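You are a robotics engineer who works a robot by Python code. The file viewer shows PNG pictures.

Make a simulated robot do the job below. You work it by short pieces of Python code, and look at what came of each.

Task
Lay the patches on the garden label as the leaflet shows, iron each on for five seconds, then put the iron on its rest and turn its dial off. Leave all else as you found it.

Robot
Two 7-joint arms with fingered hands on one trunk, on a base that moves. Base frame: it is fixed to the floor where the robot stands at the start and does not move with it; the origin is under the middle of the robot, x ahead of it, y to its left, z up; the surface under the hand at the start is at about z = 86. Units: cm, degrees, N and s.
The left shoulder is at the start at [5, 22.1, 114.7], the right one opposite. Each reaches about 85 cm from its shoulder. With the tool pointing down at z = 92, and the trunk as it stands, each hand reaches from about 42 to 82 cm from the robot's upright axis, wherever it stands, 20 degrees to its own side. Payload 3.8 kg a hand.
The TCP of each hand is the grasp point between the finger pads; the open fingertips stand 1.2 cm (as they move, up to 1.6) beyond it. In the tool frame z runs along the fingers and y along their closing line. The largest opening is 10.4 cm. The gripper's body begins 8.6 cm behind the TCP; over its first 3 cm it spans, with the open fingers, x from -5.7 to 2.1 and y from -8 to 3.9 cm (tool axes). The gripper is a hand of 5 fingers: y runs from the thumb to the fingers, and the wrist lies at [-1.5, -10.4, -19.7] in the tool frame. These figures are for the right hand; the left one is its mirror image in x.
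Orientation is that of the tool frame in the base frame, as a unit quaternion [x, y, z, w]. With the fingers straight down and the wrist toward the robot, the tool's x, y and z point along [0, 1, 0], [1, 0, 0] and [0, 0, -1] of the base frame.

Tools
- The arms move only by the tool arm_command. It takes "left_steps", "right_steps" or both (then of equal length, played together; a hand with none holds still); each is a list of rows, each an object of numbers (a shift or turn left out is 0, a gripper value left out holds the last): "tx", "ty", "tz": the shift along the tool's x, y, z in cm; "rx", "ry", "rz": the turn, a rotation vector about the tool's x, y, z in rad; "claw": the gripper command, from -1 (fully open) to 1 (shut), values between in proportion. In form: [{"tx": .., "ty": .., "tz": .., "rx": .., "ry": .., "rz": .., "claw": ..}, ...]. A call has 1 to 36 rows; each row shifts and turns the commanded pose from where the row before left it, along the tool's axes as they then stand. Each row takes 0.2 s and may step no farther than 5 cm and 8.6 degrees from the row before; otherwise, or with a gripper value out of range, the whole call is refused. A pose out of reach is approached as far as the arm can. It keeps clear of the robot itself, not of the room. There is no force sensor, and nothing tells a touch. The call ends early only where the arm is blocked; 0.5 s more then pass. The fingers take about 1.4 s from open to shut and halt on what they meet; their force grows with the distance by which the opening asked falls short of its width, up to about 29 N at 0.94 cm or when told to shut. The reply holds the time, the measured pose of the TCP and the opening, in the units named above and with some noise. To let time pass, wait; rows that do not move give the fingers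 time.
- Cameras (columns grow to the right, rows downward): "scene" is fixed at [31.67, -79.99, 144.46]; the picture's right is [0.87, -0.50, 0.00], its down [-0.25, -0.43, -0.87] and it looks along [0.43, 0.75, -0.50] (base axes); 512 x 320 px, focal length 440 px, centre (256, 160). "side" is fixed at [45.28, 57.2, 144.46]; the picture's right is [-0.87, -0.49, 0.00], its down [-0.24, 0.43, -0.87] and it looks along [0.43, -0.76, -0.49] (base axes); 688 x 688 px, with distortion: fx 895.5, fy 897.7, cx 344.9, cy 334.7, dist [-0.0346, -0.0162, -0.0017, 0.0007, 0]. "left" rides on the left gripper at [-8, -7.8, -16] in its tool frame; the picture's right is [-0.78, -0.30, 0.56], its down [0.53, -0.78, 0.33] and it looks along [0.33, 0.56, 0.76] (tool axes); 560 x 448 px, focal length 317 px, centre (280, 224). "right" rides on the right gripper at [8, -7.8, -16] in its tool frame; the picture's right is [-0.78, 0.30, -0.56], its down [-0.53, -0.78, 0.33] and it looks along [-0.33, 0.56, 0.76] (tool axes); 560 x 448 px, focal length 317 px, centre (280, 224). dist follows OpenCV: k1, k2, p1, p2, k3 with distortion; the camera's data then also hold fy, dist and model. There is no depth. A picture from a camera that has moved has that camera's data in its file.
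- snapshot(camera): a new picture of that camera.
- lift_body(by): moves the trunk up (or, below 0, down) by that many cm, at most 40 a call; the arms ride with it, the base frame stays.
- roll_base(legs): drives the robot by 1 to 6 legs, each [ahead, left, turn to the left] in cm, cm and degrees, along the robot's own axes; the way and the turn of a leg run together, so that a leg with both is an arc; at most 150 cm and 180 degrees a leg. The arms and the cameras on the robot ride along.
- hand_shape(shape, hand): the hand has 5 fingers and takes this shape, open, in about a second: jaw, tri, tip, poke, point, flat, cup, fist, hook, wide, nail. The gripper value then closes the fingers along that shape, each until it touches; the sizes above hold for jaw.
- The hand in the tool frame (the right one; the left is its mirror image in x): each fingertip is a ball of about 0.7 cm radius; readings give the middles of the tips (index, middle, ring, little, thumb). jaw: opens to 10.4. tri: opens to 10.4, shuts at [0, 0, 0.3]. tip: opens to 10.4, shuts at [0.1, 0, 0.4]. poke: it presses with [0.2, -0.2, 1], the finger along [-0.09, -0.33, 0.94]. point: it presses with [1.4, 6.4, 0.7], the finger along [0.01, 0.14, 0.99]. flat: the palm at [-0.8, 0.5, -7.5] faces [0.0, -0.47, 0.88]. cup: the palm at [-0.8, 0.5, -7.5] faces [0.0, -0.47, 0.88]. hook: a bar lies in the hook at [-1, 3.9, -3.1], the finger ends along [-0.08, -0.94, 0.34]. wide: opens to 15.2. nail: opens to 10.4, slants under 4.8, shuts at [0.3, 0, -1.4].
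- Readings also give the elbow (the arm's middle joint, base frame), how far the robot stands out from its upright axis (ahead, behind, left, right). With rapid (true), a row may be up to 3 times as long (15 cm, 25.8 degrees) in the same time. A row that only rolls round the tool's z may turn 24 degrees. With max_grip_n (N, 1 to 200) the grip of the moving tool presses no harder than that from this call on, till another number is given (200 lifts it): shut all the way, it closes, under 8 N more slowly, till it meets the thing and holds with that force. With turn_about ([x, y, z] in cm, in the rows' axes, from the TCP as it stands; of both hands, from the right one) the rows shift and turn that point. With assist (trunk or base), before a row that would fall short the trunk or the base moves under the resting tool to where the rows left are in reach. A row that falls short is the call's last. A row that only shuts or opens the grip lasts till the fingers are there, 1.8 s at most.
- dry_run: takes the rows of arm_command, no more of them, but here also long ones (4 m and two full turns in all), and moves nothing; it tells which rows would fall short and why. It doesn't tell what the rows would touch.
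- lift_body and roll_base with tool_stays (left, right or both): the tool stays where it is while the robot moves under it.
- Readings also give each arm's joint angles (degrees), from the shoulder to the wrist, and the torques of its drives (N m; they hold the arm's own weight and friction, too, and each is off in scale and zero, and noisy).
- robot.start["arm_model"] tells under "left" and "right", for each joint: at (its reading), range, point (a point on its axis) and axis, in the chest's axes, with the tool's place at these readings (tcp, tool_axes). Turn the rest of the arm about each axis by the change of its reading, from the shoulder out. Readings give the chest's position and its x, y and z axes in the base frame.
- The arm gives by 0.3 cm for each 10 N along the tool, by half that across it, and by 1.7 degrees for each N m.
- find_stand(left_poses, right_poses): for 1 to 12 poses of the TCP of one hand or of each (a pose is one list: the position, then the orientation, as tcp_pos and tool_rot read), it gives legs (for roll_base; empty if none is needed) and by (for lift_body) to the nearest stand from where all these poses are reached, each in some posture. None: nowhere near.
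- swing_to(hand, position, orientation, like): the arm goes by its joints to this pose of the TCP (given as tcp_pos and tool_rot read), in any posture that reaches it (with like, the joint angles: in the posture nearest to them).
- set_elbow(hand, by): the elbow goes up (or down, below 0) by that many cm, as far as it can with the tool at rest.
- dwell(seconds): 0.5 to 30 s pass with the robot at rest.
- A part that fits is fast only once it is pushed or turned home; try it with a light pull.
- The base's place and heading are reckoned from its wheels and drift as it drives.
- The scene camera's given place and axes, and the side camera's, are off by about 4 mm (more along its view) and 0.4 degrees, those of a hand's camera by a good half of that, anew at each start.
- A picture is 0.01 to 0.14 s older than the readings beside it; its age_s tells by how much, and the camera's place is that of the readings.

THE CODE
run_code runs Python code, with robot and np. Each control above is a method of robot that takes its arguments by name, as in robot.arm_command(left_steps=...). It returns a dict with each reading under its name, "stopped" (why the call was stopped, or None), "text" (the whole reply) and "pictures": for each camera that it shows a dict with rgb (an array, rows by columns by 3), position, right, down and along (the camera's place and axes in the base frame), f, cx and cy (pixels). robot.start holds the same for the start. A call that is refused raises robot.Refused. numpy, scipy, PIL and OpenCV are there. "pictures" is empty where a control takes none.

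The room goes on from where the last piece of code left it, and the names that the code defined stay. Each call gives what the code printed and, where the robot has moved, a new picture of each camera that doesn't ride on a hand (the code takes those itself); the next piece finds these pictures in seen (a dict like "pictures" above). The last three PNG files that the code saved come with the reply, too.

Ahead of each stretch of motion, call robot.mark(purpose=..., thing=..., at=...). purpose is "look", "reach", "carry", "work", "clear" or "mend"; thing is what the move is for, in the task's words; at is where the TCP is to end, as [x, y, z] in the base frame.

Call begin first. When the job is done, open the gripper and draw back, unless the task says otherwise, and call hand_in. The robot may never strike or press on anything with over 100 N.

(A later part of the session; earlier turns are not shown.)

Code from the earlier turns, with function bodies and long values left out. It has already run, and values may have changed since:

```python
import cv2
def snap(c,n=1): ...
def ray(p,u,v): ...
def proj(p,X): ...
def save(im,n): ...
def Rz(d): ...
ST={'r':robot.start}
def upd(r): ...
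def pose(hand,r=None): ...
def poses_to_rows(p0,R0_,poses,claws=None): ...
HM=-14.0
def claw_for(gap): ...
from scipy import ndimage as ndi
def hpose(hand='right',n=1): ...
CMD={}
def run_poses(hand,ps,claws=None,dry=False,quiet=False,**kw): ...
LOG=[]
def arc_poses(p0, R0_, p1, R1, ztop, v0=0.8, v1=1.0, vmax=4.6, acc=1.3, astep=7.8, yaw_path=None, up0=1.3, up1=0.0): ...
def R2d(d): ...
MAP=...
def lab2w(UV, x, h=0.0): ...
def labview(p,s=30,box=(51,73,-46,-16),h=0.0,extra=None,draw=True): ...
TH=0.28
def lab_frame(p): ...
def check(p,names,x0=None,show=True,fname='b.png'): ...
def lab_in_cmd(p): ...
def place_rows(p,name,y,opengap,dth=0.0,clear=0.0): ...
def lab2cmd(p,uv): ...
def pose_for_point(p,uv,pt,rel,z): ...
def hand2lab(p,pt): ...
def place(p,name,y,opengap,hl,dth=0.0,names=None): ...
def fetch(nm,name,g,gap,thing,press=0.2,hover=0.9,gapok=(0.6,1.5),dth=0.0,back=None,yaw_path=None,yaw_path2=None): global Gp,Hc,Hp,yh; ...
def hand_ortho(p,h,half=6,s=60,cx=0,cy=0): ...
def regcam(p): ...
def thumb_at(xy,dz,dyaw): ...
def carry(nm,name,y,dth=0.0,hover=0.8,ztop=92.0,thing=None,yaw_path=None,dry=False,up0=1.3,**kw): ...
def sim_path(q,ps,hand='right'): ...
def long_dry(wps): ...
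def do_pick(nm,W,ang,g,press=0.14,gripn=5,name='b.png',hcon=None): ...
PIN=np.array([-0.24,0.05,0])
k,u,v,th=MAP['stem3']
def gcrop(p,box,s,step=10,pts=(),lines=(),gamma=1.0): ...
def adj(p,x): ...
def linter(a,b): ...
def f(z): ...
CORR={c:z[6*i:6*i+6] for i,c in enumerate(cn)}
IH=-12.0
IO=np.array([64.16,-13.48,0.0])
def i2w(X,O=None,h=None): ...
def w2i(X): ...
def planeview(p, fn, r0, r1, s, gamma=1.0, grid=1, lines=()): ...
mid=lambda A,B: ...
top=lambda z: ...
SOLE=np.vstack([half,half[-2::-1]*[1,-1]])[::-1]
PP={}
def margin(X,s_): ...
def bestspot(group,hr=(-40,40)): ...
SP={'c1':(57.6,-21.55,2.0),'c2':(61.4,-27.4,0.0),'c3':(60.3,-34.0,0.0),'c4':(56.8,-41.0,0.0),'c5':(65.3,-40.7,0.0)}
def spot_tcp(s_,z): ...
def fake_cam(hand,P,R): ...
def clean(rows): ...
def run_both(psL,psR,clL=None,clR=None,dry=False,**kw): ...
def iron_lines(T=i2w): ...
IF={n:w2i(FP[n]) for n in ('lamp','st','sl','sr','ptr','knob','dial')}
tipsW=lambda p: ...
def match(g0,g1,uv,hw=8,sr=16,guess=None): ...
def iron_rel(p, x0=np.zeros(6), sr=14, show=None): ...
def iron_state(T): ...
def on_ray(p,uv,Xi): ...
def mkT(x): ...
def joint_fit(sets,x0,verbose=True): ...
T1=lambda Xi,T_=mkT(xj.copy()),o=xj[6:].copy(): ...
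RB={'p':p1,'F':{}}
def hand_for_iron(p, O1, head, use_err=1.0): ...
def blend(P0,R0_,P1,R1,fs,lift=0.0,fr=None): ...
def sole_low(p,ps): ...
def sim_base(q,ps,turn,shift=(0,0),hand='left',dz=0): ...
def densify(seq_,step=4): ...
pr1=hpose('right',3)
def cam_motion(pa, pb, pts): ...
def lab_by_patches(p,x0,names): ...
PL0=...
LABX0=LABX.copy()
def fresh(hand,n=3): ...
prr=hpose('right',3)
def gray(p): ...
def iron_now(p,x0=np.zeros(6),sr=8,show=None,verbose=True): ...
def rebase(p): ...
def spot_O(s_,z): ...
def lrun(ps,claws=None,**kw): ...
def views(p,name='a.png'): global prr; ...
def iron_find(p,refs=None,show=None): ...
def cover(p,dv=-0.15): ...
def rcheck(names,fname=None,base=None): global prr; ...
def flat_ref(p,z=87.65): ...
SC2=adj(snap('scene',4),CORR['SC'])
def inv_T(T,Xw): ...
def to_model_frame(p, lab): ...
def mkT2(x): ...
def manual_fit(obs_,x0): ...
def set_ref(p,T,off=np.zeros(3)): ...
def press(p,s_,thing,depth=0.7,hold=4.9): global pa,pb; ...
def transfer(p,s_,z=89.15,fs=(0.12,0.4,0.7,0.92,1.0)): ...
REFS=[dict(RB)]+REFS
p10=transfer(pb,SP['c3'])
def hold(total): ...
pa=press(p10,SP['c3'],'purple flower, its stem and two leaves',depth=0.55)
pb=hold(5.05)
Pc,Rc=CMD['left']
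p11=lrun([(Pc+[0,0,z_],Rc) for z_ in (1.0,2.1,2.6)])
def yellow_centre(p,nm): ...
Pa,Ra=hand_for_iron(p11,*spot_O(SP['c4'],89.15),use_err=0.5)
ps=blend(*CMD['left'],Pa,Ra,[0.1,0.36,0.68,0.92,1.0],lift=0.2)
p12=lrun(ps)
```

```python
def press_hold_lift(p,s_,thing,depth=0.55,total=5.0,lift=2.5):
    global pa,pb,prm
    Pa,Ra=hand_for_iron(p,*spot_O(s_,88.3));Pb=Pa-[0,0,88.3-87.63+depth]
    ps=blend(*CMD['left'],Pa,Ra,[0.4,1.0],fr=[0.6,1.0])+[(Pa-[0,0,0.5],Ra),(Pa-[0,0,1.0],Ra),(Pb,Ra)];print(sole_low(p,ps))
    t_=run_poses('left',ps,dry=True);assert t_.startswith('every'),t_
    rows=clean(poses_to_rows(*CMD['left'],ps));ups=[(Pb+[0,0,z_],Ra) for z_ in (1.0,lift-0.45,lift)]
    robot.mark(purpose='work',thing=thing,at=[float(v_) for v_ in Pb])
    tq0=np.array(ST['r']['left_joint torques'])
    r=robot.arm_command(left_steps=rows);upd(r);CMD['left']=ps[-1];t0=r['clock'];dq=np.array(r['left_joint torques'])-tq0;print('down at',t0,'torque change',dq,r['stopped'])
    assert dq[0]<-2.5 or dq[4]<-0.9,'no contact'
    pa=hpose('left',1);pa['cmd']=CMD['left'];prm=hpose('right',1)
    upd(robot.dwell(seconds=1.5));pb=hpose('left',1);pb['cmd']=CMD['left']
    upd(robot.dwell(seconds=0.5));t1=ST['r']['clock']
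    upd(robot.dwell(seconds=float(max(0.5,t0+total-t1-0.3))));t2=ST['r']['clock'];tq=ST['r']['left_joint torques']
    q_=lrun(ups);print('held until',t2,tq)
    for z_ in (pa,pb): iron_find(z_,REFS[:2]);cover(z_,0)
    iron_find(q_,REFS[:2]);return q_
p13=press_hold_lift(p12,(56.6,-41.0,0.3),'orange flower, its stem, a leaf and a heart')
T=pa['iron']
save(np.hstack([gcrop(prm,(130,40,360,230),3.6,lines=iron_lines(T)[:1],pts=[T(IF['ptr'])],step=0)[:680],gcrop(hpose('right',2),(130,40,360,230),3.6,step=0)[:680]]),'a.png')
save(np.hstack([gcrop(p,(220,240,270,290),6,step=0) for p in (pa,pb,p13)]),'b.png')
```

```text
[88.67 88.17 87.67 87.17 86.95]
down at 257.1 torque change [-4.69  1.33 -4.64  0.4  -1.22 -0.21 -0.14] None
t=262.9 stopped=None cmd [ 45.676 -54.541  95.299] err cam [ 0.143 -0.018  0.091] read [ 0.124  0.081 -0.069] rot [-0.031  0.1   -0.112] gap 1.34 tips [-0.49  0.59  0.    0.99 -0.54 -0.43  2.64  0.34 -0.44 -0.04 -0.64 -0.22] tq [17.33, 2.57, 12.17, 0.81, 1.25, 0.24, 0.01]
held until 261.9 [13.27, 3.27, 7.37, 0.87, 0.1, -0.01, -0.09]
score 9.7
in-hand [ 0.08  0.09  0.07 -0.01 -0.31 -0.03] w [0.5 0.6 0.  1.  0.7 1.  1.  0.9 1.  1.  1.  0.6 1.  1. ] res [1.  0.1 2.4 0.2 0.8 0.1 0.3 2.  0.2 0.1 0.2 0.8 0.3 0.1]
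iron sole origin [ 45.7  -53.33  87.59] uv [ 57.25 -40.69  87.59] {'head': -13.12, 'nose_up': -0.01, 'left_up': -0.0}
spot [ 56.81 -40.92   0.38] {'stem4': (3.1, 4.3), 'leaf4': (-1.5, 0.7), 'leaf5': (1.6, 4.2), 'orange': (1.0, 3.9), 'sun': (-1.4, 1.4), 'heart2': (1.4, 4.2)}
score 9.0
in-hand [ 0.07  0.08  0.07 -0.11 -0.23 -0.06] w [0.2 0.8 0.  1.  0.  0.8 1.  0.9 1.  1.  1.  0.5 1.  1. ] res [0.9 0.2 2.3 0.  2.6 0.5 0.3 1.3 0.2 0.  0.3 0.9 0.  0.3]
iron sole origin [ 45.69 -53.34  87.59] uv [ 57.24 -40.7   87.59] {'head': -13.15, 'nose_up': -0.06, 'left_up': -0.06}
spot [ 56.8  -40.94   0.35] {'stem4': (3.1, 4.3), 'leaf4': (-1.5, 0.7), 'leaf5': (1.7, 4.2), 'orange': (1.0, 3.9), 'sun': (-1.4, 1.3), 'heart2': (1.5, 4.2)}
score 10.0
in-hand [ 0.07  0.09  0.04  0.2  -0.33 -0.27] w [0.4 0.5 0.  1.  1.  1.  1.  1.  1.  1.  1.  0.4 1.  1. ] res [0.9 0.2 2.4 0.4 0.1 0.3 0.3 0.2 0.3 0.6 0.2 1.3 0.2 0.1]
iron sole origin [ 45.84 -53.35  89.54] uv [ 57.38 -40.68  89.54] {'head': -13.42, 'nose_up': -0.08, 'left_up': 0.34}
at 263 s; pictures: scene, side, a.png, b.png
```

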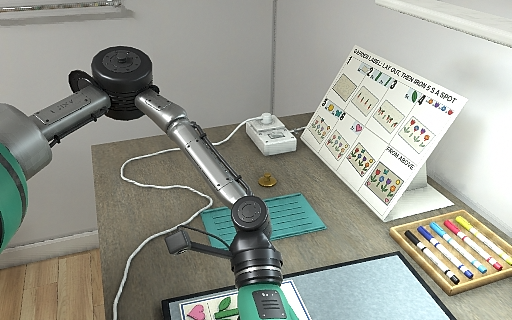

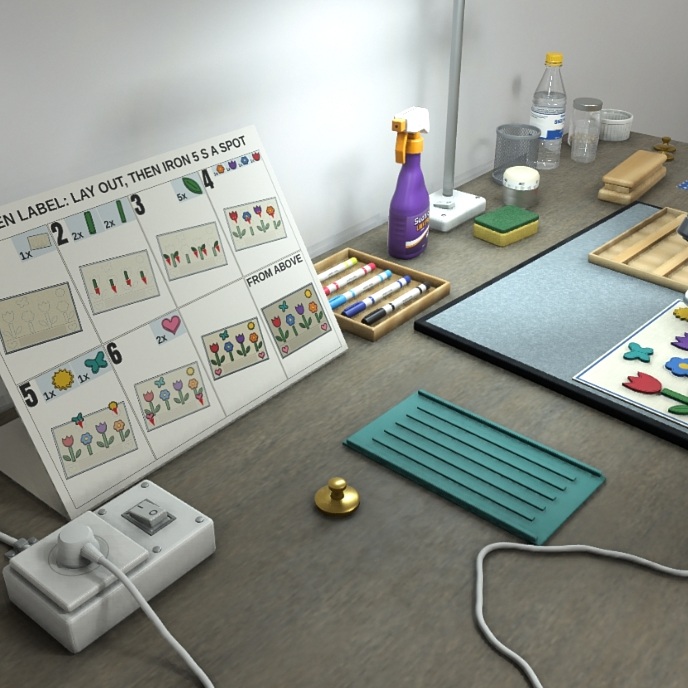

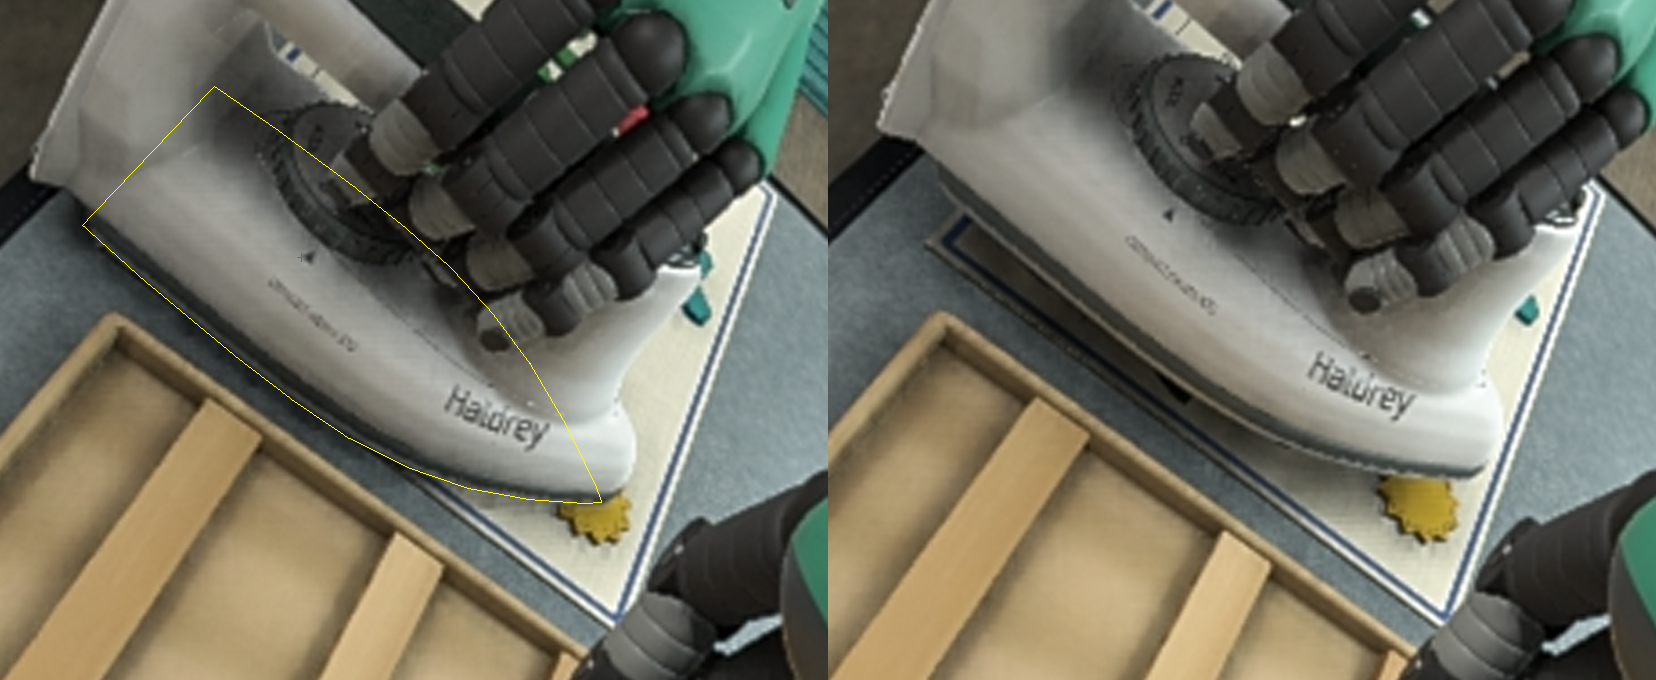

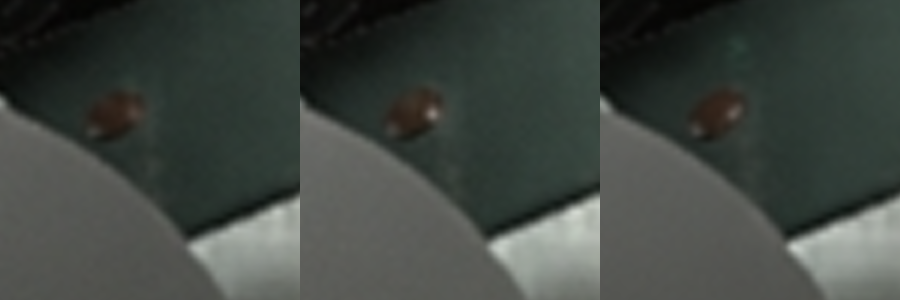

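```python
for s_ in ((64,-42.0,15),(63,-41.8,12),(62,-41.8,10),(61,-41.5,6),(60.5,-41,2),(65,-42,20),(64,-41,15),(63,-40.6,10),(65,-41,20),(62,-40,3)):
    full=[hand_for_iron(p13,*spot_O(s_,z_),use_err=0) for z_ in(89.2,86.9,89.5)]
    m={k_:round(float(margin(PP[k_],np.array(s_)).min()),1) for k_ in('sun','orange')};cm={k_:round(float(margin(PL0[k_][None,:2],np.array(s_))[0]),1) for k_ in('stem4','leaf5','leaf4','purple')}
    body=np.vstack([SOLE,[[-7.2,-4.4]]])@R2d(s_[2]).T+s_[:2]
    print(s_,m,cm,'right edge',round(body[:,1].min(),1),run_poses('left',full,dry=True).split('\n')[0][:110])
print(ST['r']['left_joint angles'])
```

```text
(64, -42.0, 15) {'sun': 2.2, 'orange': 0.8} {'stem4': 0.7, 'leaf5': 0.6, 'leaf4': -2.7, 'purple': -3.0} right edge -48.1 every row is in reach
(63, -41.8, 12) {'sun': 1.8, 'orange': 1.2} {'stem4': 1.5, 'leaf5': 1.5, 'leaf4': -2.1, 'purple': -2.8} right edge -47.6 every row is in reach
(62, -41.8, 10) {'sun': 1.4, 'orange': 1.3} {'stem4': 2.2, 'leaf5': 2.5, 'leaf4': -1.8, 'purple': -2.8} right edge -47.4 every row is in reach
(61, -41.5, 6) {'sun': 0.9, 'orange': 1.6} {'stem4': 2.8, 'leaf5': 3.5, 'leaf4': -1.2, 'purple': -2.8} right edge -46.6 every row is in reach
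(60.5, -41, 2) {'sun': 0.7, 'orange': 1.9} {'stem4': 3.5, 'leaf5': 2.9, 'leaf4': -0.6, 'purple': -2.6} right edge -45.6 every row is in reach
(65, -42, 20) {'sun': 2.4, 'orange': 0.4} {'stem4': 0.1, 'leaf5': -0.3, 'leaf4': -3.3, 'purple': -3.1} right edge -48.6 every row is in reach
(64, -41, 15) {'sun': 1.4, 'orange': 1.7} {'stem4': 0.5, 'leaf5': 0.3, 'leaf4': -1.8, 'purple': -2.1} right edge -47.1 every row is in reach
(63, -40.6, 10) {'sun': 0.9, 'orange': 2.3} {'stem4': 1.2, 'leaf5': 1.3, 'leaf4': -0.9, 'purple': -1.7} right edge -46.2 every row is in reach
(65, -41, 20) {'sun': 1.5, 'orange': 1.3} {'stem4': -0.2, 'leaf5': -0.6, 'leaf4': -2.5, 'purple': -2.1} right edge -47.6 every row is in reach
(62, -40, 3) {'sun': 0.6, 'orange': 1.9} {'stem4': 2.1, 'leaf5': 1.9, 'leaf4': 0.2, 'purple': -1.4} right edge -44.8 every row is in reach
[-60.6, 124.6, 55.2, 114.6, 161.3, -29.2, -62.4]
at 263 s; pictures: scene, side
```

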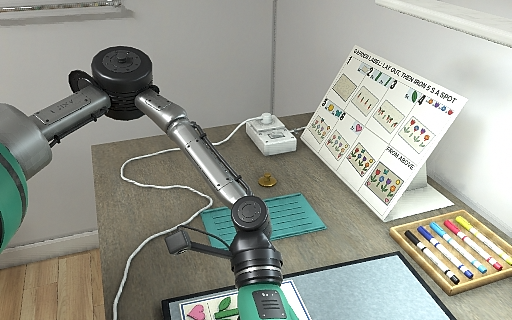

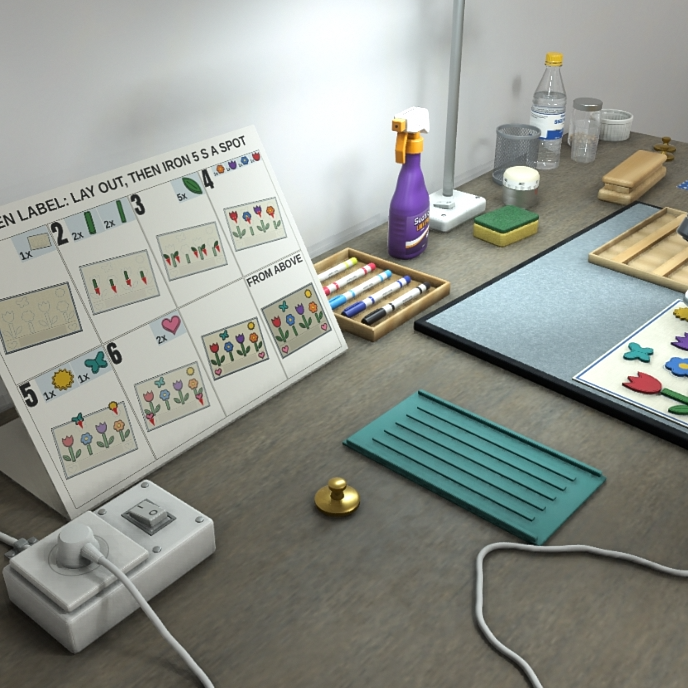

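```python
s5=(62.7,-40.9,8.0);print(margin(PP['sun'],np.array(s5)).min())
Pa,Ra=hand_for_iron(p13,*spot_O(s5,89.1),use_err=0.5)
ps=blend(*CMD['left'],Pa,Ra,[0.1,0.36,0.68,0.92,1.0],lift=0.15);print(sole_low(p13,ps))
t_=run_poses('left',ps+[(Pa-[0,0,2.3],Ra)],dry=True);print(t_[:100]);assert t_.startswith('every')
robot.mark(purpose='carry',thing='iron',at=[float(v_) for v_ in Pa-[0,0,1.5]])
p14=lrun(ps);iron_find(p14,REFS[:2]);s_=cover(p14,0);d=iron_state(p14['iron'])[2];print(ST['r']['left_joint angles'])
assert abs(d['nose_up'])<1.5 and abs(d['left_up'])<1.5 and np.linalg.norm(s_[:2]-s5[:2])<0.6
p15=press_hold_lift(p14,s5,'sun patch',total=5.2,lift=2.8)
T=pa['iron']
save(np.hstack([gcrop(prm,(130,40,380,230),3.4,lines=iron_lines(T)[:1],pts=[T(IF['ptr'])],step=0)[:640],gcrop(hpose('right',2),(130,40,380,230),3.4,step=0)[:640]]),'a.png')
save(np.hstack([gcrop(p,(220,240,270,290),6,step=0) for p in (pa,pb,p15)]),'b.png')
```

```text
1.2091856195190056
[89.42 89.42 89.29 89.12 89.05]
every row is in reach
left fingertips at the last pose, as now bent (base frame): [[50.9, -56.3, 93.
t=264.4 stopped=None cmd [ 51.509 -55.837  94.916] err cam [-0.021 -0.026  0.175] read [-0.019  0.077  0.144] rot [ 0.028 -0.353 -0.227] gap 1.34 tips [-0.49  0.59  0.    0.99 -0.54 -0.43  2.64  0.34 -0.44 -0.04 -0.64 -0.22] tq [19.86, 2.41, 12.65, 0.5, 1.1, 0.49, 0.07]
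score 10.2
in-hand [ 0.08  0.11  0.06  0.05 -0.43 -0.16] w [1.  0.7 0.3 1.  1.  1.  1.  1.  1.  1.  0.5 0.5 1.  1. ] res [0.3 1.2 0.4 0.4 0.1 0.2 0.1 0.1 0.3 0.6 1.2 0.8 0.6 0.3]
iron sole origin [ 51.41 -54.7   89.25] uv [ 63.11 -40.64  89.25] {'head': -5.56, 'nose_up': 0.5, 'left_up': -0.07}
spot [ 62.68 -40.92   7.94] {'stem4': (-0.3, 3.4), 'leaf4': (-2.4, 0.3), 'leaf5': (0.6, 2.7), 'orange': (2.0, 4.0), 'sun': (1.2, 3.9)}
[-62.9, 126.4, 56.8, 107.1, 162.2, -27.1, -61.0]
[88.67 88.05 87.55 87.05 86.83]
down at 265.6 torque change [-4.35  1.16 -4.39  0.23 -0.93 -0.45 -0.13] None
t=271.8 stopped=None cmd [ 51.589 -55.834  95.54 ] err cam [-0.023 -0.014  0.272] read [0.131 0.034 0.16 ] rot [ 0.027 -0.33  -0.344] gap 1.3 tips [-0.49  0.59  0.    0.99 -0.54 -0.43  2.78  0.17 -0.41 -0.04 -0.64 -0.22] tq [18.66, 3.37, 13.26, 0.13, 1.29, 0.31, 0.04]
held until 270.6 [14.21, 3.05, 7.52, 0.85, 0.05, -0.15, -0.12]
score 12.2
in-hand [ 0.08  0.11  0.08  0.   -0.25  0.03] w [1.  1.  1.  1.  1.  1.  1.  1.  1.  1.  0.9 0.4 1.  1. ] res [0.  0.  0.  0.2 0.3 0.2 0.  0.  0.2 1.  0.5 0.2 0.  0.3]
iron sole origin [ 51.26 -54.69  87.59] uv [ 62.97 -40.66  87.59] {'head': -5.26, 'nose_up': -0.21, 'left_up': -0.02}
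spot [ 62.53 -40.95   8.24] {'stem4': (-0.2, 3.6), 'leaf4': (-2.4, 0.3), 'leaf5': (0.8, 2.8), 'orange': (2.0, 4.2), 'sun': (1.1, 3.8)}
score 12.0
in-hand [ 0.08  0.09  0.08  0.01 -0.29  0.09] w [1.  0.9 1.  1.  0.6 1.  1.  1.  1.  1.  1.  0.4 1.  1. ] res [0.2 0.1 0.2 0.1 0.5 0.1 0.3 0.3 0.1 0.3 0.2 0.3 0.2 0.3]
iron sole origin [ 51.25 -54.68  87.58] uv [ 62.95 -40.65  87.58] {'head': -5.25, 'nose_up': -0.17, 'left_up': 0.08}
spot [ 62.51 -40.94   8.25] {'stem4': (-0.1, 3.6), 'leaf4': (-2.4, 0.3), 'leaf5': (0.8, 2.8), 'orange': (2.1, 4.2), 'sun': (1.1, 3.8)}
score 9.9
in-hand [ 0.08  0.11  0.07 -0.06 -0.42 -0.01] w [1.  0.5 0.  1.  1.  1.  1.  1.  1.  1.  0.6 0.5 1.  1. ] res [0.1 0.5 0.2 0.1 0.  0.2 0.5 0.2 0.3 1.3 0.7 0.4 0.  0.5]
iron sole origin [ 51.43 -54.68  89.98] uv [ 63.13 -40.61  89.98] {'head': -5.46, 'nose_up': -0.04, 'left_up': -0.11}
at 272 s; pictures: scene, side, a.png, b.png
```

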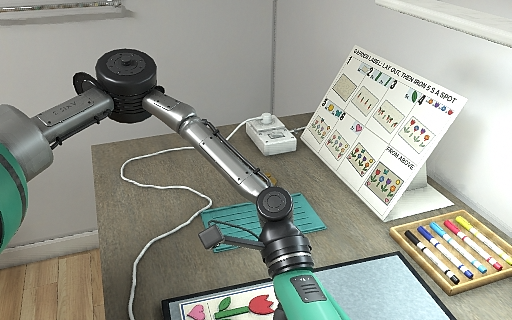

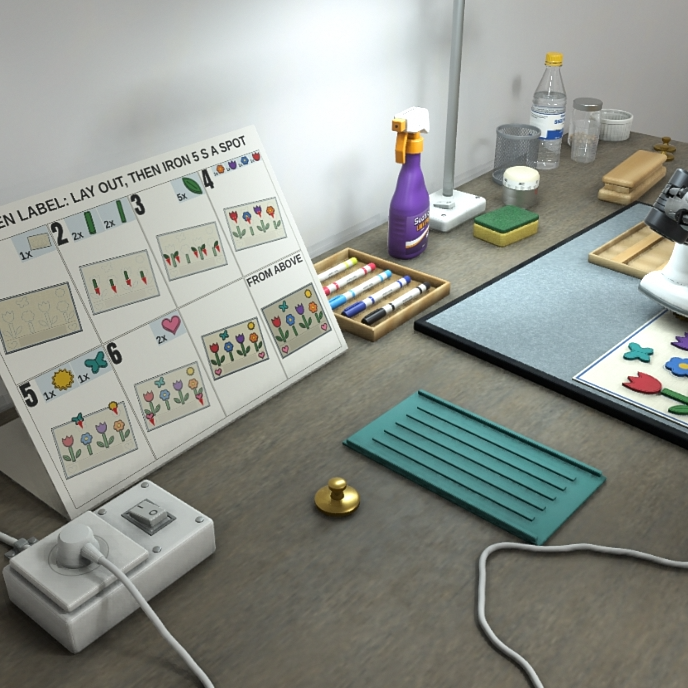

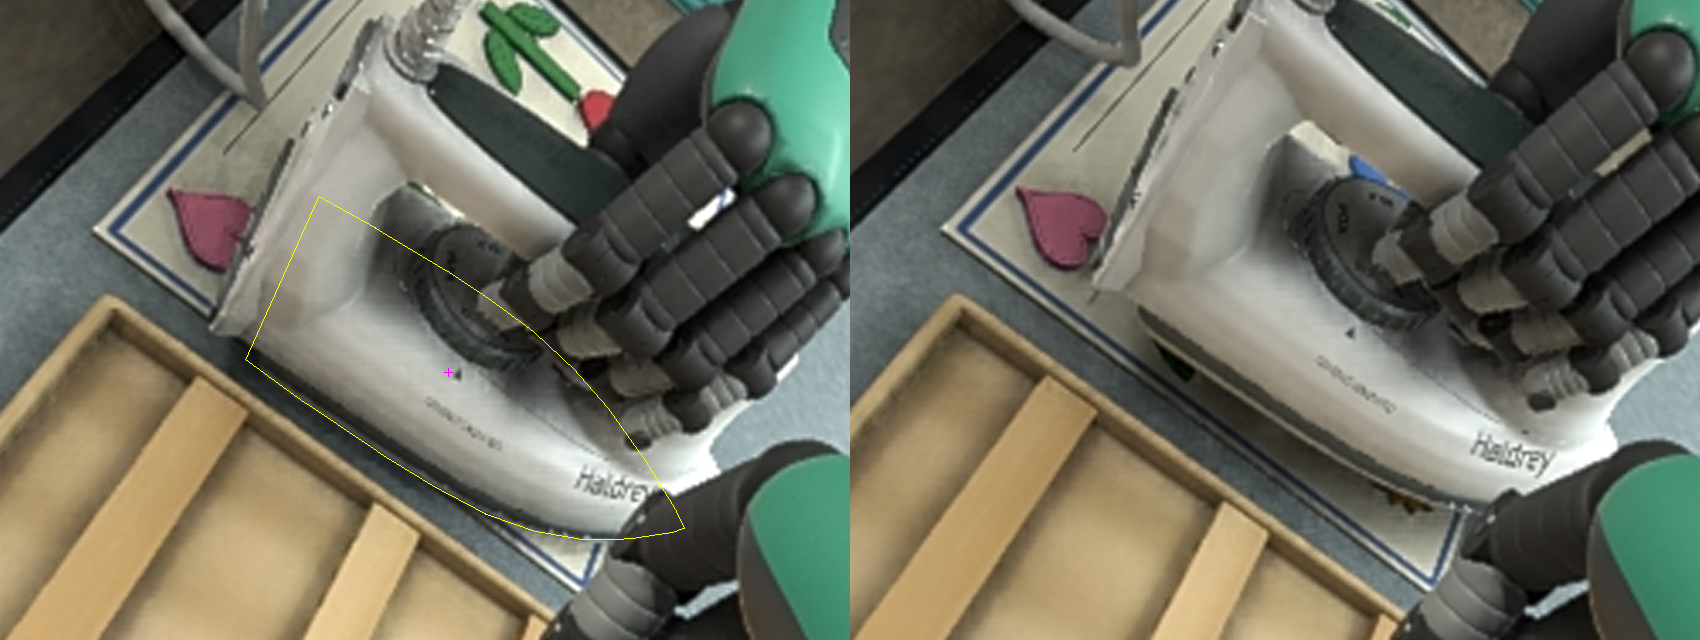

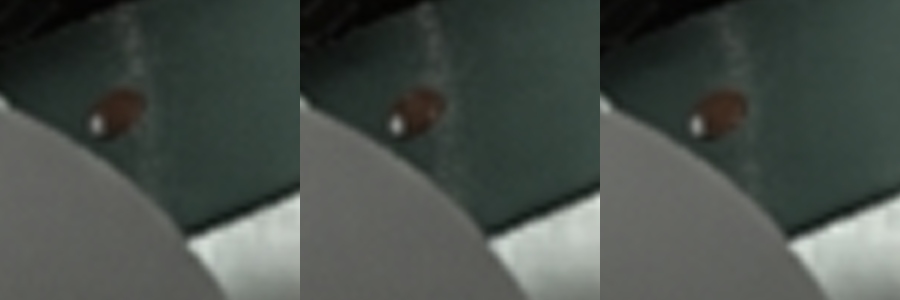

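```python
AREST=1.0
def rest_O(z):
    O=i2w([AREST,0,z])+[0.03,0.1,0];return O,IH+0.2
Pa,Ra=hand_for_iron(p15,*rest_O(88.2),use_err=0.5)
P0,R0_=CMD['left'];n=17;t=np.arange(1,n+1)/n;fs=3*t**2-2*t**3
ps=blend(P0,R0_,Pa,Ra,fs)
back=np.r_[R2d(HM)@[-1,0],0]
ps=[(P+back*3.0*np.sin(np.pi*f_)+[0,0,4.0*np.sin(np.pi*t_**0.9)**0.9],R) for (P,R),f_,t_ in zip(ps,fs,t)];ps[-1]=(Pa,Ra)
print(sole_low(p15,ps),np.round([np.linalg.norm(b[0]-a[0]) for a,b in zip([(P0,0)]+ps,ps)],1))
t_=run_poses('left',ps+[(Pa-[0,0,2.6],Ra)],dry=True);print(t_[:200]);assert t_.startswith('every')
robot.mark(purpose='carry',thing='iron',at=[float(v_) for v_ in Pa-[0,0,2.0]])
p16=lrun(ps);T=iron_find(p16,REFS[:2]);print(w2i(iron_state(T)[0]))
SD2=to_model_frame(adj(snap('side',4),CORR['SD']),LABX0);SC2=to_model_frame(adj(snap('scene',4),CORR['SC']),LABX0)
save(np.hstack([gcrop(p16,(150,100,560,448),2,lines=iron_lines(T)[:2],step=0,gamma=1.4)[:690],gcrop(SC2,(130,130,330,280),4.6,lines=iron_lines(T)[:1],pts=[T(IF['ptr'])],step=0)[:690]]),'a.png')
rcheck(list(MAP),'b.png');print('blue centre',yellow_centre(pr1,'blue'),yellow_centre(prr,'blue'),'orange',yellow_centre(prr,'orange'))
```

```text
[90.73 91.49 92.07 92.51 92.81 92.97 93.   92.9  92.69 92.37 91.95 91.44 90.87 90.24 89.56 88.84 88.03] [1.2 1.4 2.  2.5 3.  3.3 3.6 3.8 3.8 3.8 3.7 3.5 3.1 2.7 2.1 1.5 0.9]
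left hand would fall short: row 18 (row 18: joint 1, 5 at its end (1 is at the shoulder); short by 1.9 cm and 0.0 degrees; another posture of the arm reaches the last pose; with assist the robot looks
Traceback (most recent call last):
  File "code150", line 10, in <module>
    t_=run_poses('left',ps+[(Pa-[0,0,2.6],Ra)],dry=True);print(t_[:200]);assert t_.startswith('every')
                                                                                ~~~~~~~~~~~~~^^^^^^^^^
AssertionError
at 272 s; pictures: scene, side
```

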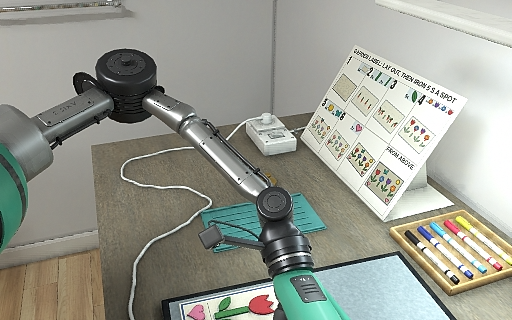

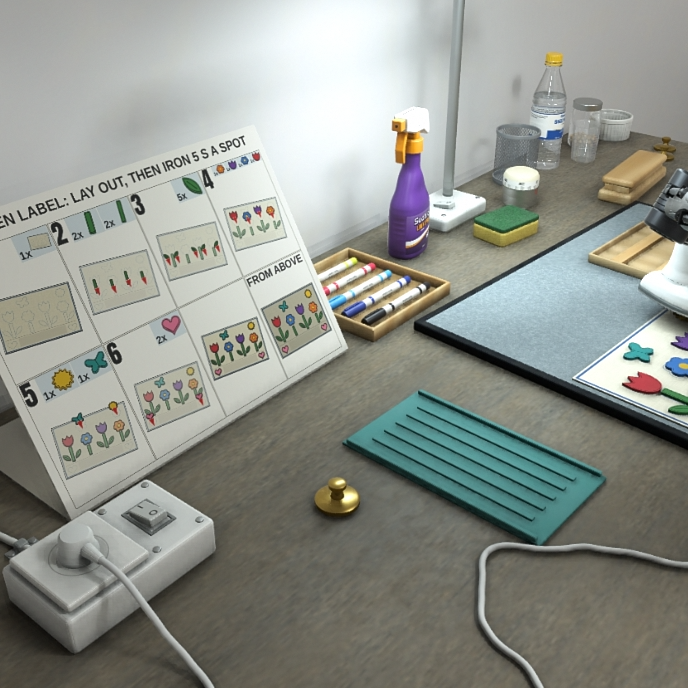

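```python
def back_path(a_,h_,z=88.2):
    Pa,Ra=hand_for_iron(p15,i2w([a_,0,z])+[0.03,0.1,0],IH+h_,use_err=0.5)
    ps=blend(P0,R0_,Pa,Ra,fs)
    ps=[(P+back*3.0*np.sin(np.pi*f_)+[0,0,4.0*max(np.sin(np.pi*t_**0.9),0)**0.9],R) for (P,R),f_,t_ in zip(ps,fs,t)];ps[-1]=(Pa,Ra);return ps
for a_,h_ in ((1,0.2),(0,0.2),(0,3),(0,5),(0,-4)):
    ps=back_path(a_,h_);Pa,Ra=ps[-1];print(a_,h_,run_poses('left',ps+[(Pa-[0,0,1.3],Ra),(Pa-[0,0,2.4],Ra)],dry=True).split('\n')[0])
q0=np.array(ST['r']['left_joint angles'])
for dz in (0,-4,-8):
    q=q0
    for f_ in np.linspace(0,1,5): q,e=sim_base(q,[CMD['left']],0,dz=dz*f_)[0]
    ps=back_path(0.7,0.2);o=sim_base(q,ps+[(ps[-1][0]-[0,0,2.4],ps[-1][1])],0,dz=dz);print(dz,np.round(q),np.round(o[-1][0]),o[-1][1])
print(ST['r']['stands out'],ST['r']['trunk travel left (down, up)'],ST['r']['left_elbow'])
```

```text
1 0.2 left hand would fall short: row 18, 19 (row 18: joint 1, 5 at its end (1 is at the shoulder); short by 0.8 cm and 0.0 degrees; another posture of the arm reaches the last pose; with assist the robot looks for a place from which the rows are in reach)
0 0.2 every row is in reach
0 3 every row is in reach
0 5 every row is in reach
0 -4 left hand would fall short: row 19 (row 19: joint 1, 5 at its end (1 is at the shoulder); short by 1.2 cm and 0.0 degrees; another posture of the arm reaches the last pose; with assist the robot looks for a place from which the rows are in reach)
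0 [-63. 126.  58. 107. 161. -28. -59.] [-63. 101.  49.  61. 161. -93. -96.] 1.155126636844726
-4 [-57. 126.  57. 107. 161. -30. -54.] [-63. 102.  54.  57. 161. -98. -92.] 0.14117802145964584
-8 [-51. 126.  57. 107. 161. -33. -49.] [ -53.  102.   48.   58.  161. -101.  -88.] 0.003303654884636031
[64.2, 37.0, 51.9, 45.0] [-22.4, 23.2] [47.87, -9.59, 119.39]
at 272 s; pictures: scene, side
```

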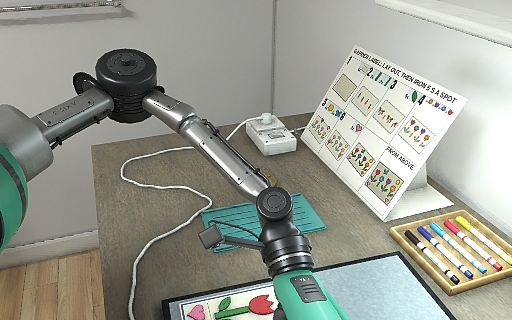

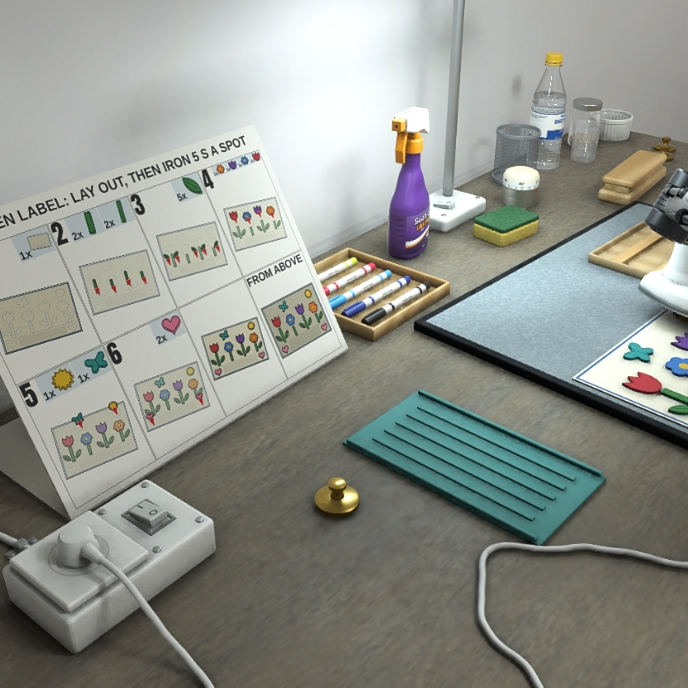

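```python
AREST,HREST=0.15,2.0
ps=back_path(AREST,HREST);Pa,Ra=ps[-1]
t_=run_poses('left',ps+[(Pa-[0,0,1.3],Ra),(Pa-[0,0,2.4],Ra)],dry=True);print(t_[:200]);assert t_.startswith('every')
robot.mark(purpose='carry',thing='iron',at=[float(v_) for v_ in Pa-[0,0,2.0]])
p16=lrun(ps);T=iron_find(p16,REFS[:2]);print(w2i(iron_state(T)[0]),ST['r']['left_joint angles'])
SD2=to_model_frame(adj(snap('side',4),CORR['SD']),LABX0);SC2=to_model_frame(adj(snap('scene',4),CORR['SC']),LABX0)
save(np.hstack([gcrop(p16,(150,100,560,448),2,lines=iron_lines(T)[:2],step=0,gamma=1.4)[:690],gcrop(SC2,(130,130,330,280),4.6,lines=iron_lines(T)[:1],pts=[T(IF['ptr'])],step=0)[:690]]),'a.png')
rcheck(list(MAP),'b.png');print('blue centre',yellow_centre(pr1,'blue'),yellow_centre(prr,'blue'),'orange',yellow_centre(prr,'orange'))
```

```text
every row is in reach
left fingertips at the last pose, as now bent (base frame): [[63.8, -15.0, 91.8], [65.5, -14.1, 91.4], [67.1, -15.0, 91.3], [68.6, -17.8, 92.7], [64.4, -13.9, 91.5]]
t=275.6 stopped=None cmd [ 64.389 -14.594  93.891] err cam [ 0.072  0.034 -0.064] read [ 0.061  0.144 -0.161] rot [-0.057 -0.207 -0.051] gap 1.3 tips [-0.49  0.59  0.    0.99 -0.54 -0.43  2.78  0.17 -0.41 -0.04 -0.64 -0.22] tq [14.7, 7.33, 9.67, -0.34, 2.05, -1.07, 0.05]
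score 9.4
in-hand [ 0.17  0.11  0.27  0.2  -1.5   2.11] w [0.7 0.  1.  1.  1.  1.  1.  1.  1.  1.  1.  0.8 0.7 0.9] res [0.5 2.9 0.3 0.2 0.6 0.2 0.2 0.3 0.3 0.7 0.2 2.7 0.5 2.2]
iron sole origin [ 64.55 -13.3   88.03] uv [65.85  2.71 88.03] {'head': -9.11, 'nose_up': 0.91, 'left_up': 0.24}
[ 0.34   0.253 88.033] [-57.2, 102.4, 41.6, 59.0, 165.5, -94.7, -95.4]
reg (array([ 0.286,  0.235, -0.19 ,  0.508, -0.057,  0.031]), np.int64(609), np.float64(0.006002455343858324))
  stem1: moved [-0.01 -0.02 -0.87] -> error [0.19 0.02 0.13] seen 0.54 res 0.22
  stem2: moved [-0.05 -0.02  0.18] -> error [-0.08 -0.16  0.98] seen 1.0 res 0.33
  stem3: moved [-0.06 -0.1  -1.71] -> error [-0.05 -0.08 -1.51] seen 0.89 res 0.38
  stem4: moved [-0.02 -0.    0.02] -> error [-0.08  0.13 -0.78] seen 0.59 res 0.09
  leaf1: moved [ 0.01  0.03 -0.44] -> error [0.08 0.03 3.56] seen 0.55 res 0.14
  leaf2: moved [-0.02 -0.01 -0.49] -> error [-0.02  0.11 -2.99] seen 0.75 res 0.11
  leaf3: moved [ 0.05 -0.1   1.15] -> error [ 0.05 -0.15 -1.35] seen 0.87 res 0.16
  leaf4: moved [-0.04  0.02 -0.15] -> error [-0.06  0.07  0.85] seen 0.78 res 0.09
  leaf5: moved [-0.    0.01 -0.56] -> error [ 0.07 -0.06 -4.56] seen 0.62 res 0.11
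  red: moved [ 0.01  0.03 -1.57] -> error [-0.03  0.23 -3.57] seen 0.98 res 0.3
  blue: moved [ 0.04 -0.26 -0.45] -> error [-0.04 -0.25 -2.45] seen 0.26 res 0.12
  purple: moved [ 0.02  0.07 -1.24] -> error [ 0.13  0.17 -3.24] seen 0.39 res 0.15
  orange: moved [ 0.11 -0.01  0.5 ] -> error [ 0.22 -0.11  1.  ] seen 0.88 res 0.19
  fly: moved [ 0.   -0.03  1.97] -> error [ 0.   -0.08  0.57] seen 0.67 res 0.29
  sun: moved [ 0.02 -0.02  0.41] -> error [ 0.15 -0.06  0.81] seen 0.89 res 0.25
  heart1: moved [ 0.04  0.07 -1.5 ] -> error [ 0.05  0.05 -1.7 ] seen 0.9 res 0.1
  heart2: moved [ 0.   -0.    0.07] -> error [0.   0.07 1.07] seen 0.81 res 0.06
blue centre [-0.047  0.139] [-0.089 -0.135] orange [ 0.272 -0.019]
at 276 s; pictures: scene, side, a.png, b.png
```

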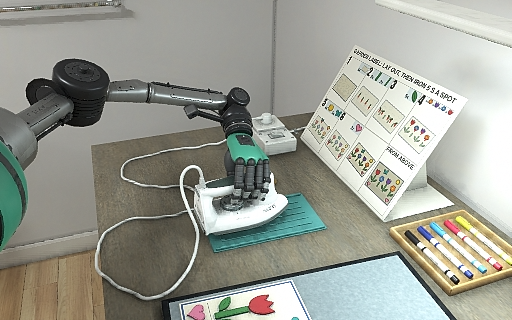

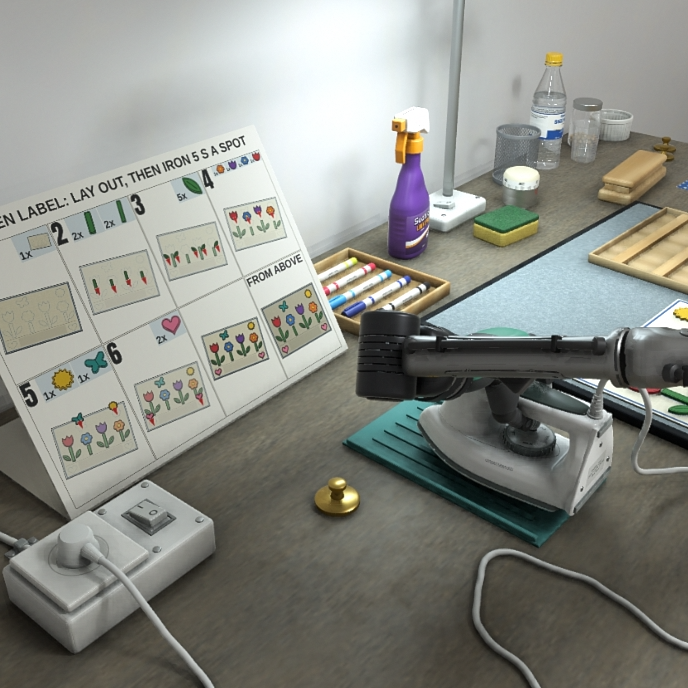

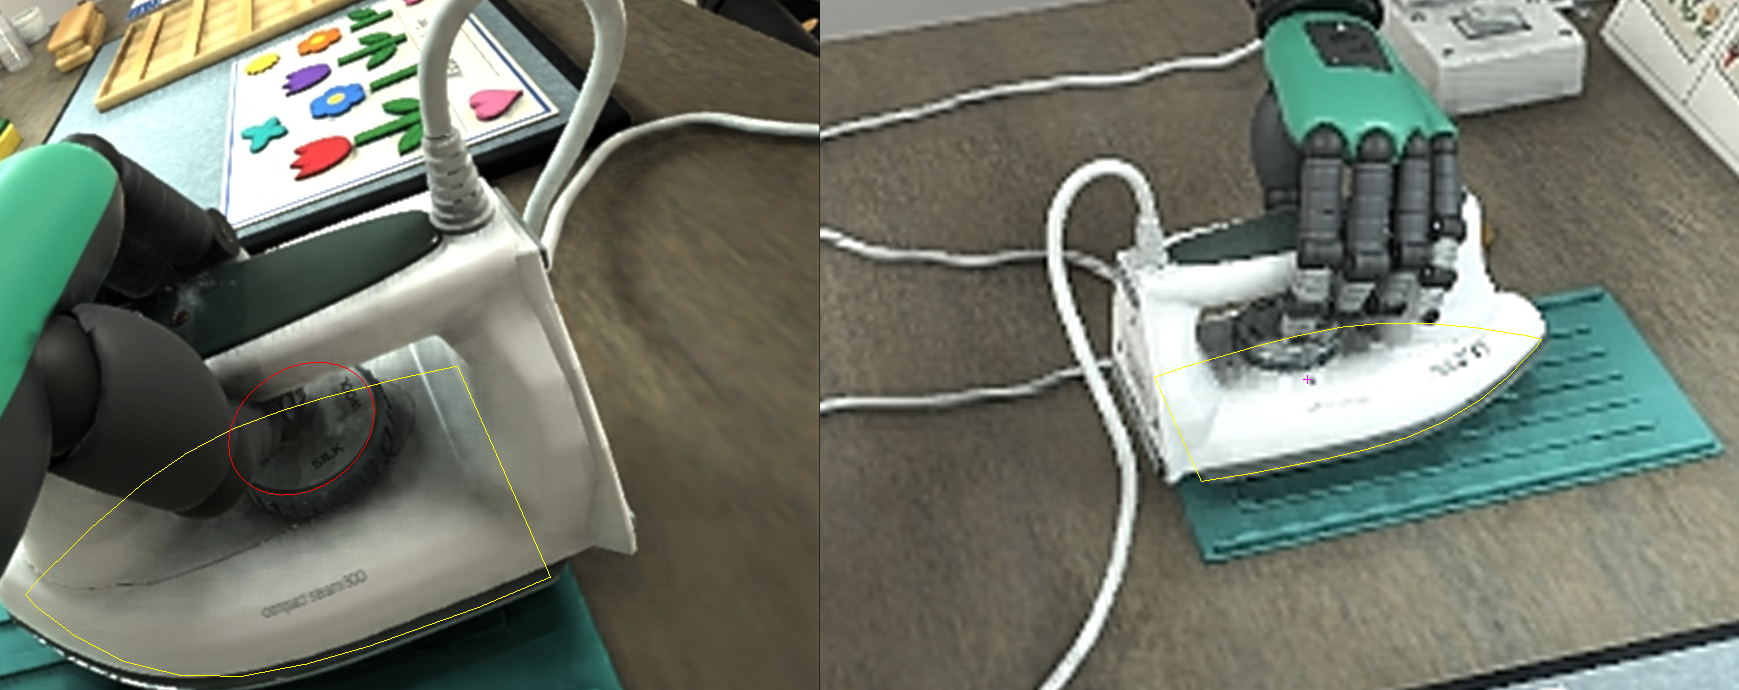

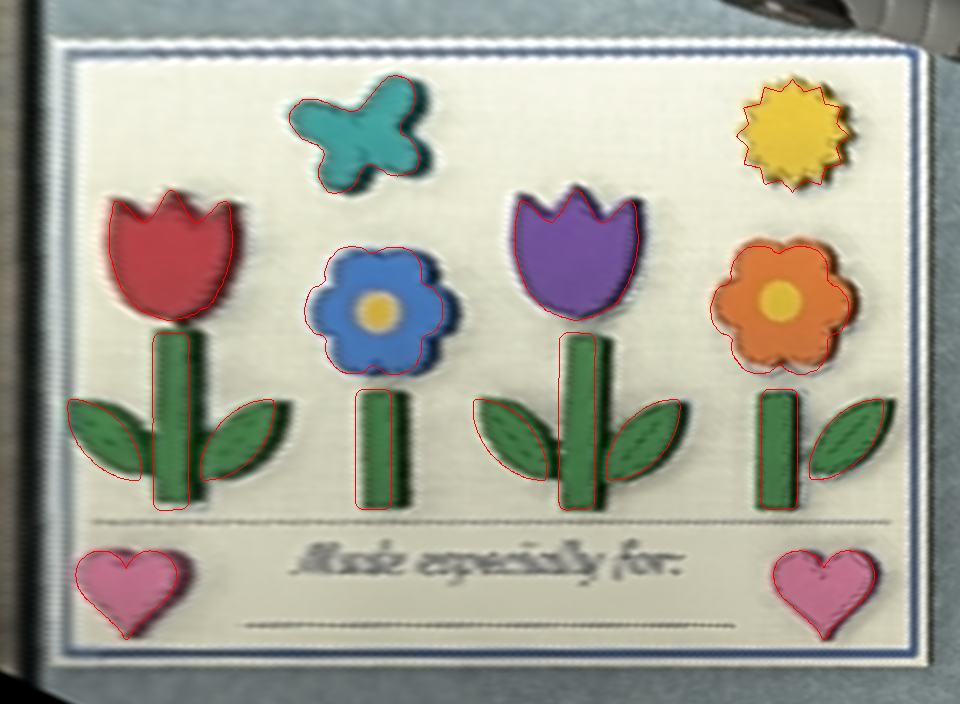

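```python
Pa,Ra=hand_for_iron(p16,i2w([AREST+0.1,0.05,87.0]),IH+HREST+0.5)
psL=blend(*CMD['left'],Pa,Ra,[0.4,1.0])+[(Pa-[0,0,z_],Ra) for z_ in (0.5,0.9,1.15)]
prr['cmd']=CMD['right']
P1,R1=pose_for_point(prr,(55.1,-19.93-0.15),PIN[:2],90,88.45)
psR=arc_poses(*CMD['right'],P1,R1,98,v0=1.2,v1=0.5,up0=0,up1=1.0)
clR=[claw_for(4.0)]*len(psR);print(len(psR),P1,[np.round(Rz(-HM)@a,1).tolist() for a,b in psR])
t_=run_both(psL,psR,None,clR,dry=True);print(t_[:300]);assert t_.startswith('every')
robot.mark(purpose='carry',thing='iron',at=[float(v_) for v_ in psL[-1][0]])
tq0=np.array(ST['r']['left_joint torques'])
p17,ph1=run_both(psL,psR,None,clR);print('torque change',np.array(ST['r']['left_joint torques'])-tq0)
T=iron_find(p17,REFS[:2]);print(w2i(iron_state(T)[0]))
check(ph1,['heart1'],show=False);print('pinch at',hand2lab(ph1,PIN),ph1['tips'][[0,4]])
k,u,v,th=MAP['heart1']
save(np.hstack([labview(ph1,45,(u-4,u+6.6,v-5.3,v+5.3),h=TH)[:476,:476],cv2.resize(ph1['rgb'],(595,476))]),'a.png')
```

```text
14 [ 49.076 -32.855  88.45 ] [[66.1, -58.6, 98.8], [65.6, -57.0, 98.8], [64.9, -54.2, 98.7], [63.8, -50.1, 98.6], [62.6, -45.8, 98.4], [61.4, -41.5, 98.2], [60.2, -37.2, 98.0], [59.1, -32.9, 97.6], [57.9, -28.6, 96.9], [56.8, -24.5, 95.8], [55.9, -21.1, 93.5], [55.6, -20.1, 90.7], [55.6, -20.0, 88.9], [55.6, -20.0, 88.4]]
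left hand would fall short: row 5 (row 5: joint 1, 5 at its end (1 is at the shoulder); short by 0.5 cm and 0.0 degrees; another posture of the arm reaches the last pose; with assist the robot looks for a place from which the rows are in reach)
left fingertips at the last pose, as now bent (base fra
Traceback (most recent call last):
  File "code153", line 7, in <module>
    t_=run_both(psL,psR,None,clR,dry=True);print(t_[:300]);assert t_.startswith('every')
                                                                  ~~~~~~~~~~~~~^^^^^^^^^
AssertionError
at 276 s; pictures: scene, side
```

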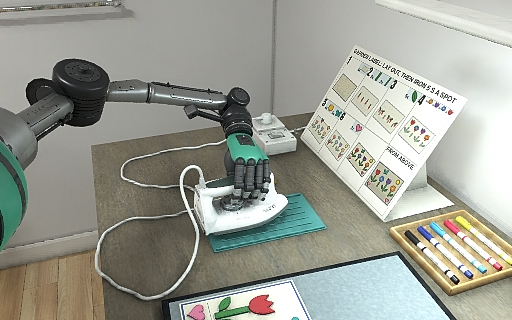

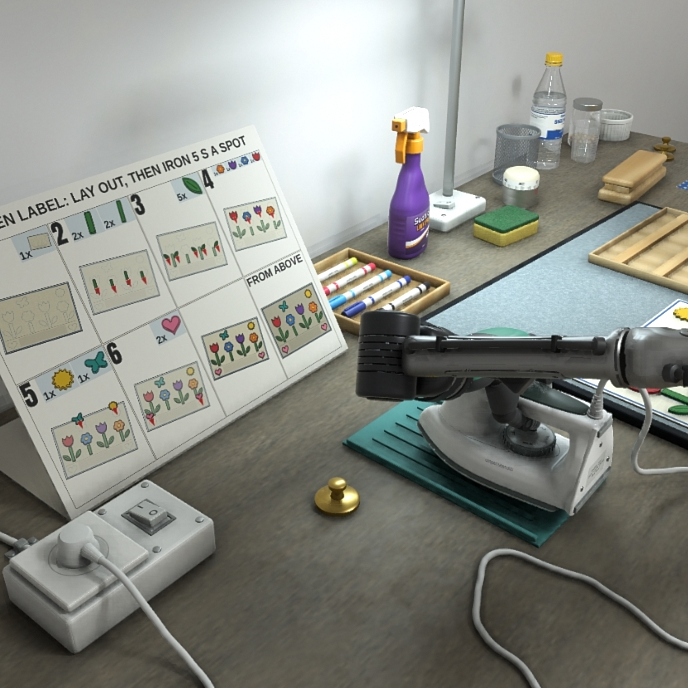

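```python
Pc,Rc=CMD['left'];dxy=i2w([-0.25,-0.2,0])-IO
psL=[(Pc+dxy*f_-[0,0,z_],Rz(0.5*f_)@Rc) for f_,z_ in ((0.5,0.4),(1,1.0),(1,1.55),(1,1.95),(1,2.15))]
t_=run_both(psL,psR,None,clR,dry=True);print(t_[:300]);assert t_.startswith('every')
robot.mark(purpose='carry',thing='iron',at=[float(v_) for v_ in psL[-1][0]])
tq0=np.array(ST['r']['left_joint torques'])
p17,ph1=run_both(psL,psR,None,clR);print('torque change',np.array(ST['r']['left_joint torques'])-tq0)
T=iron_find(p17,REFS[:2]);print(w2i(iron_state(T)[0]))
check(ph1,['heart1'],show=False);print('pinch at',hand2lab(ph1,PIN),ph1['tips'][[0,4]])
k,u,v,th=MAP['heart1']
save(np.hstack([labview(ph1,45,(u-4,u+6.6,v-5.3,v+5.3),h=TH)[:476,:476],cv2.resize(ph1['rgb'],(595,476))]),'a.png')
```

```text
every row is in reach
left fingertips at the last pose, as now bent (base frame): [[63.5, -15.2, 92.1], [65.2, -14.2, 91.7], [66.8, -15.1, 91.5], [68.4, -17.9, 92.9], [64.1, -14.0, 91.8]]
right fingertips at the last pose, as now bent (base frame): [[49.2, -31.1, 89.7], [49.8, -33.4, 93.2], [51.3, -
left t=278.7 cmd [ 64.103 -14.738  91.741] err cam [0.086 0.01  0.327] read [-0.003 -0.032  0.229] rot [-0.268 -0.17   0.005] gap 1.31 q=[-62.8, 101.7, 45.7, 59.5, 165.4, -93.2, -96.6]
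right t=278.7 cmd [ 49.076 -32.855  88.45 ] err cam [ 0.115  0.086 -0.222] read [ 0.094  0.225 -0.06 ] rot [-0.166 -0.023  0.006] gap 3.94 q=[86.4, -2.1, -89.0, 83.0, 90.9, -55.0, -21.7]
torque change [-5.74 -1.24 -4.11  0.52 -1.89  0.35 -0.13]
score 9.0
in-hand [ 0.18  0.08  0.28  0.06 -1.34  2.45] w [0.7 0.1 1.  1.  1.  1.  0.6 1.  1.  1.  1.  0.7 0.5 0.9] res [0.3 3.1 0.2 0.3 0.1 0.1 0.5 0.4 0.4 2.2 0.3 2.5 0.3 1.2]
iron sole origin [ 64.24 -13.53  86.28] uv [65.61  2.41 86.28] {'head': -8.21, 'nose_up': 0.75, 'left_up': -0.11}
[ 0.091 -0.033 86.28 ]
reg (array([ 0.158,  0.533, -0.263,  0.62 , -0.006, -0.008]), np.int64(155), np.float64(0.0027521089595082247)) label h -1.14
  heart1: du 0.07 dv 0.04 dth -1.6 seen 0.95 res 0.2
pinch at [ 55.376 -20.308   1.143] [[ 0.03  2.67 -1.33]
 [ 0.22 -2.81 -1.47]]
at 279 s; pictures: scene, side, a.png
```

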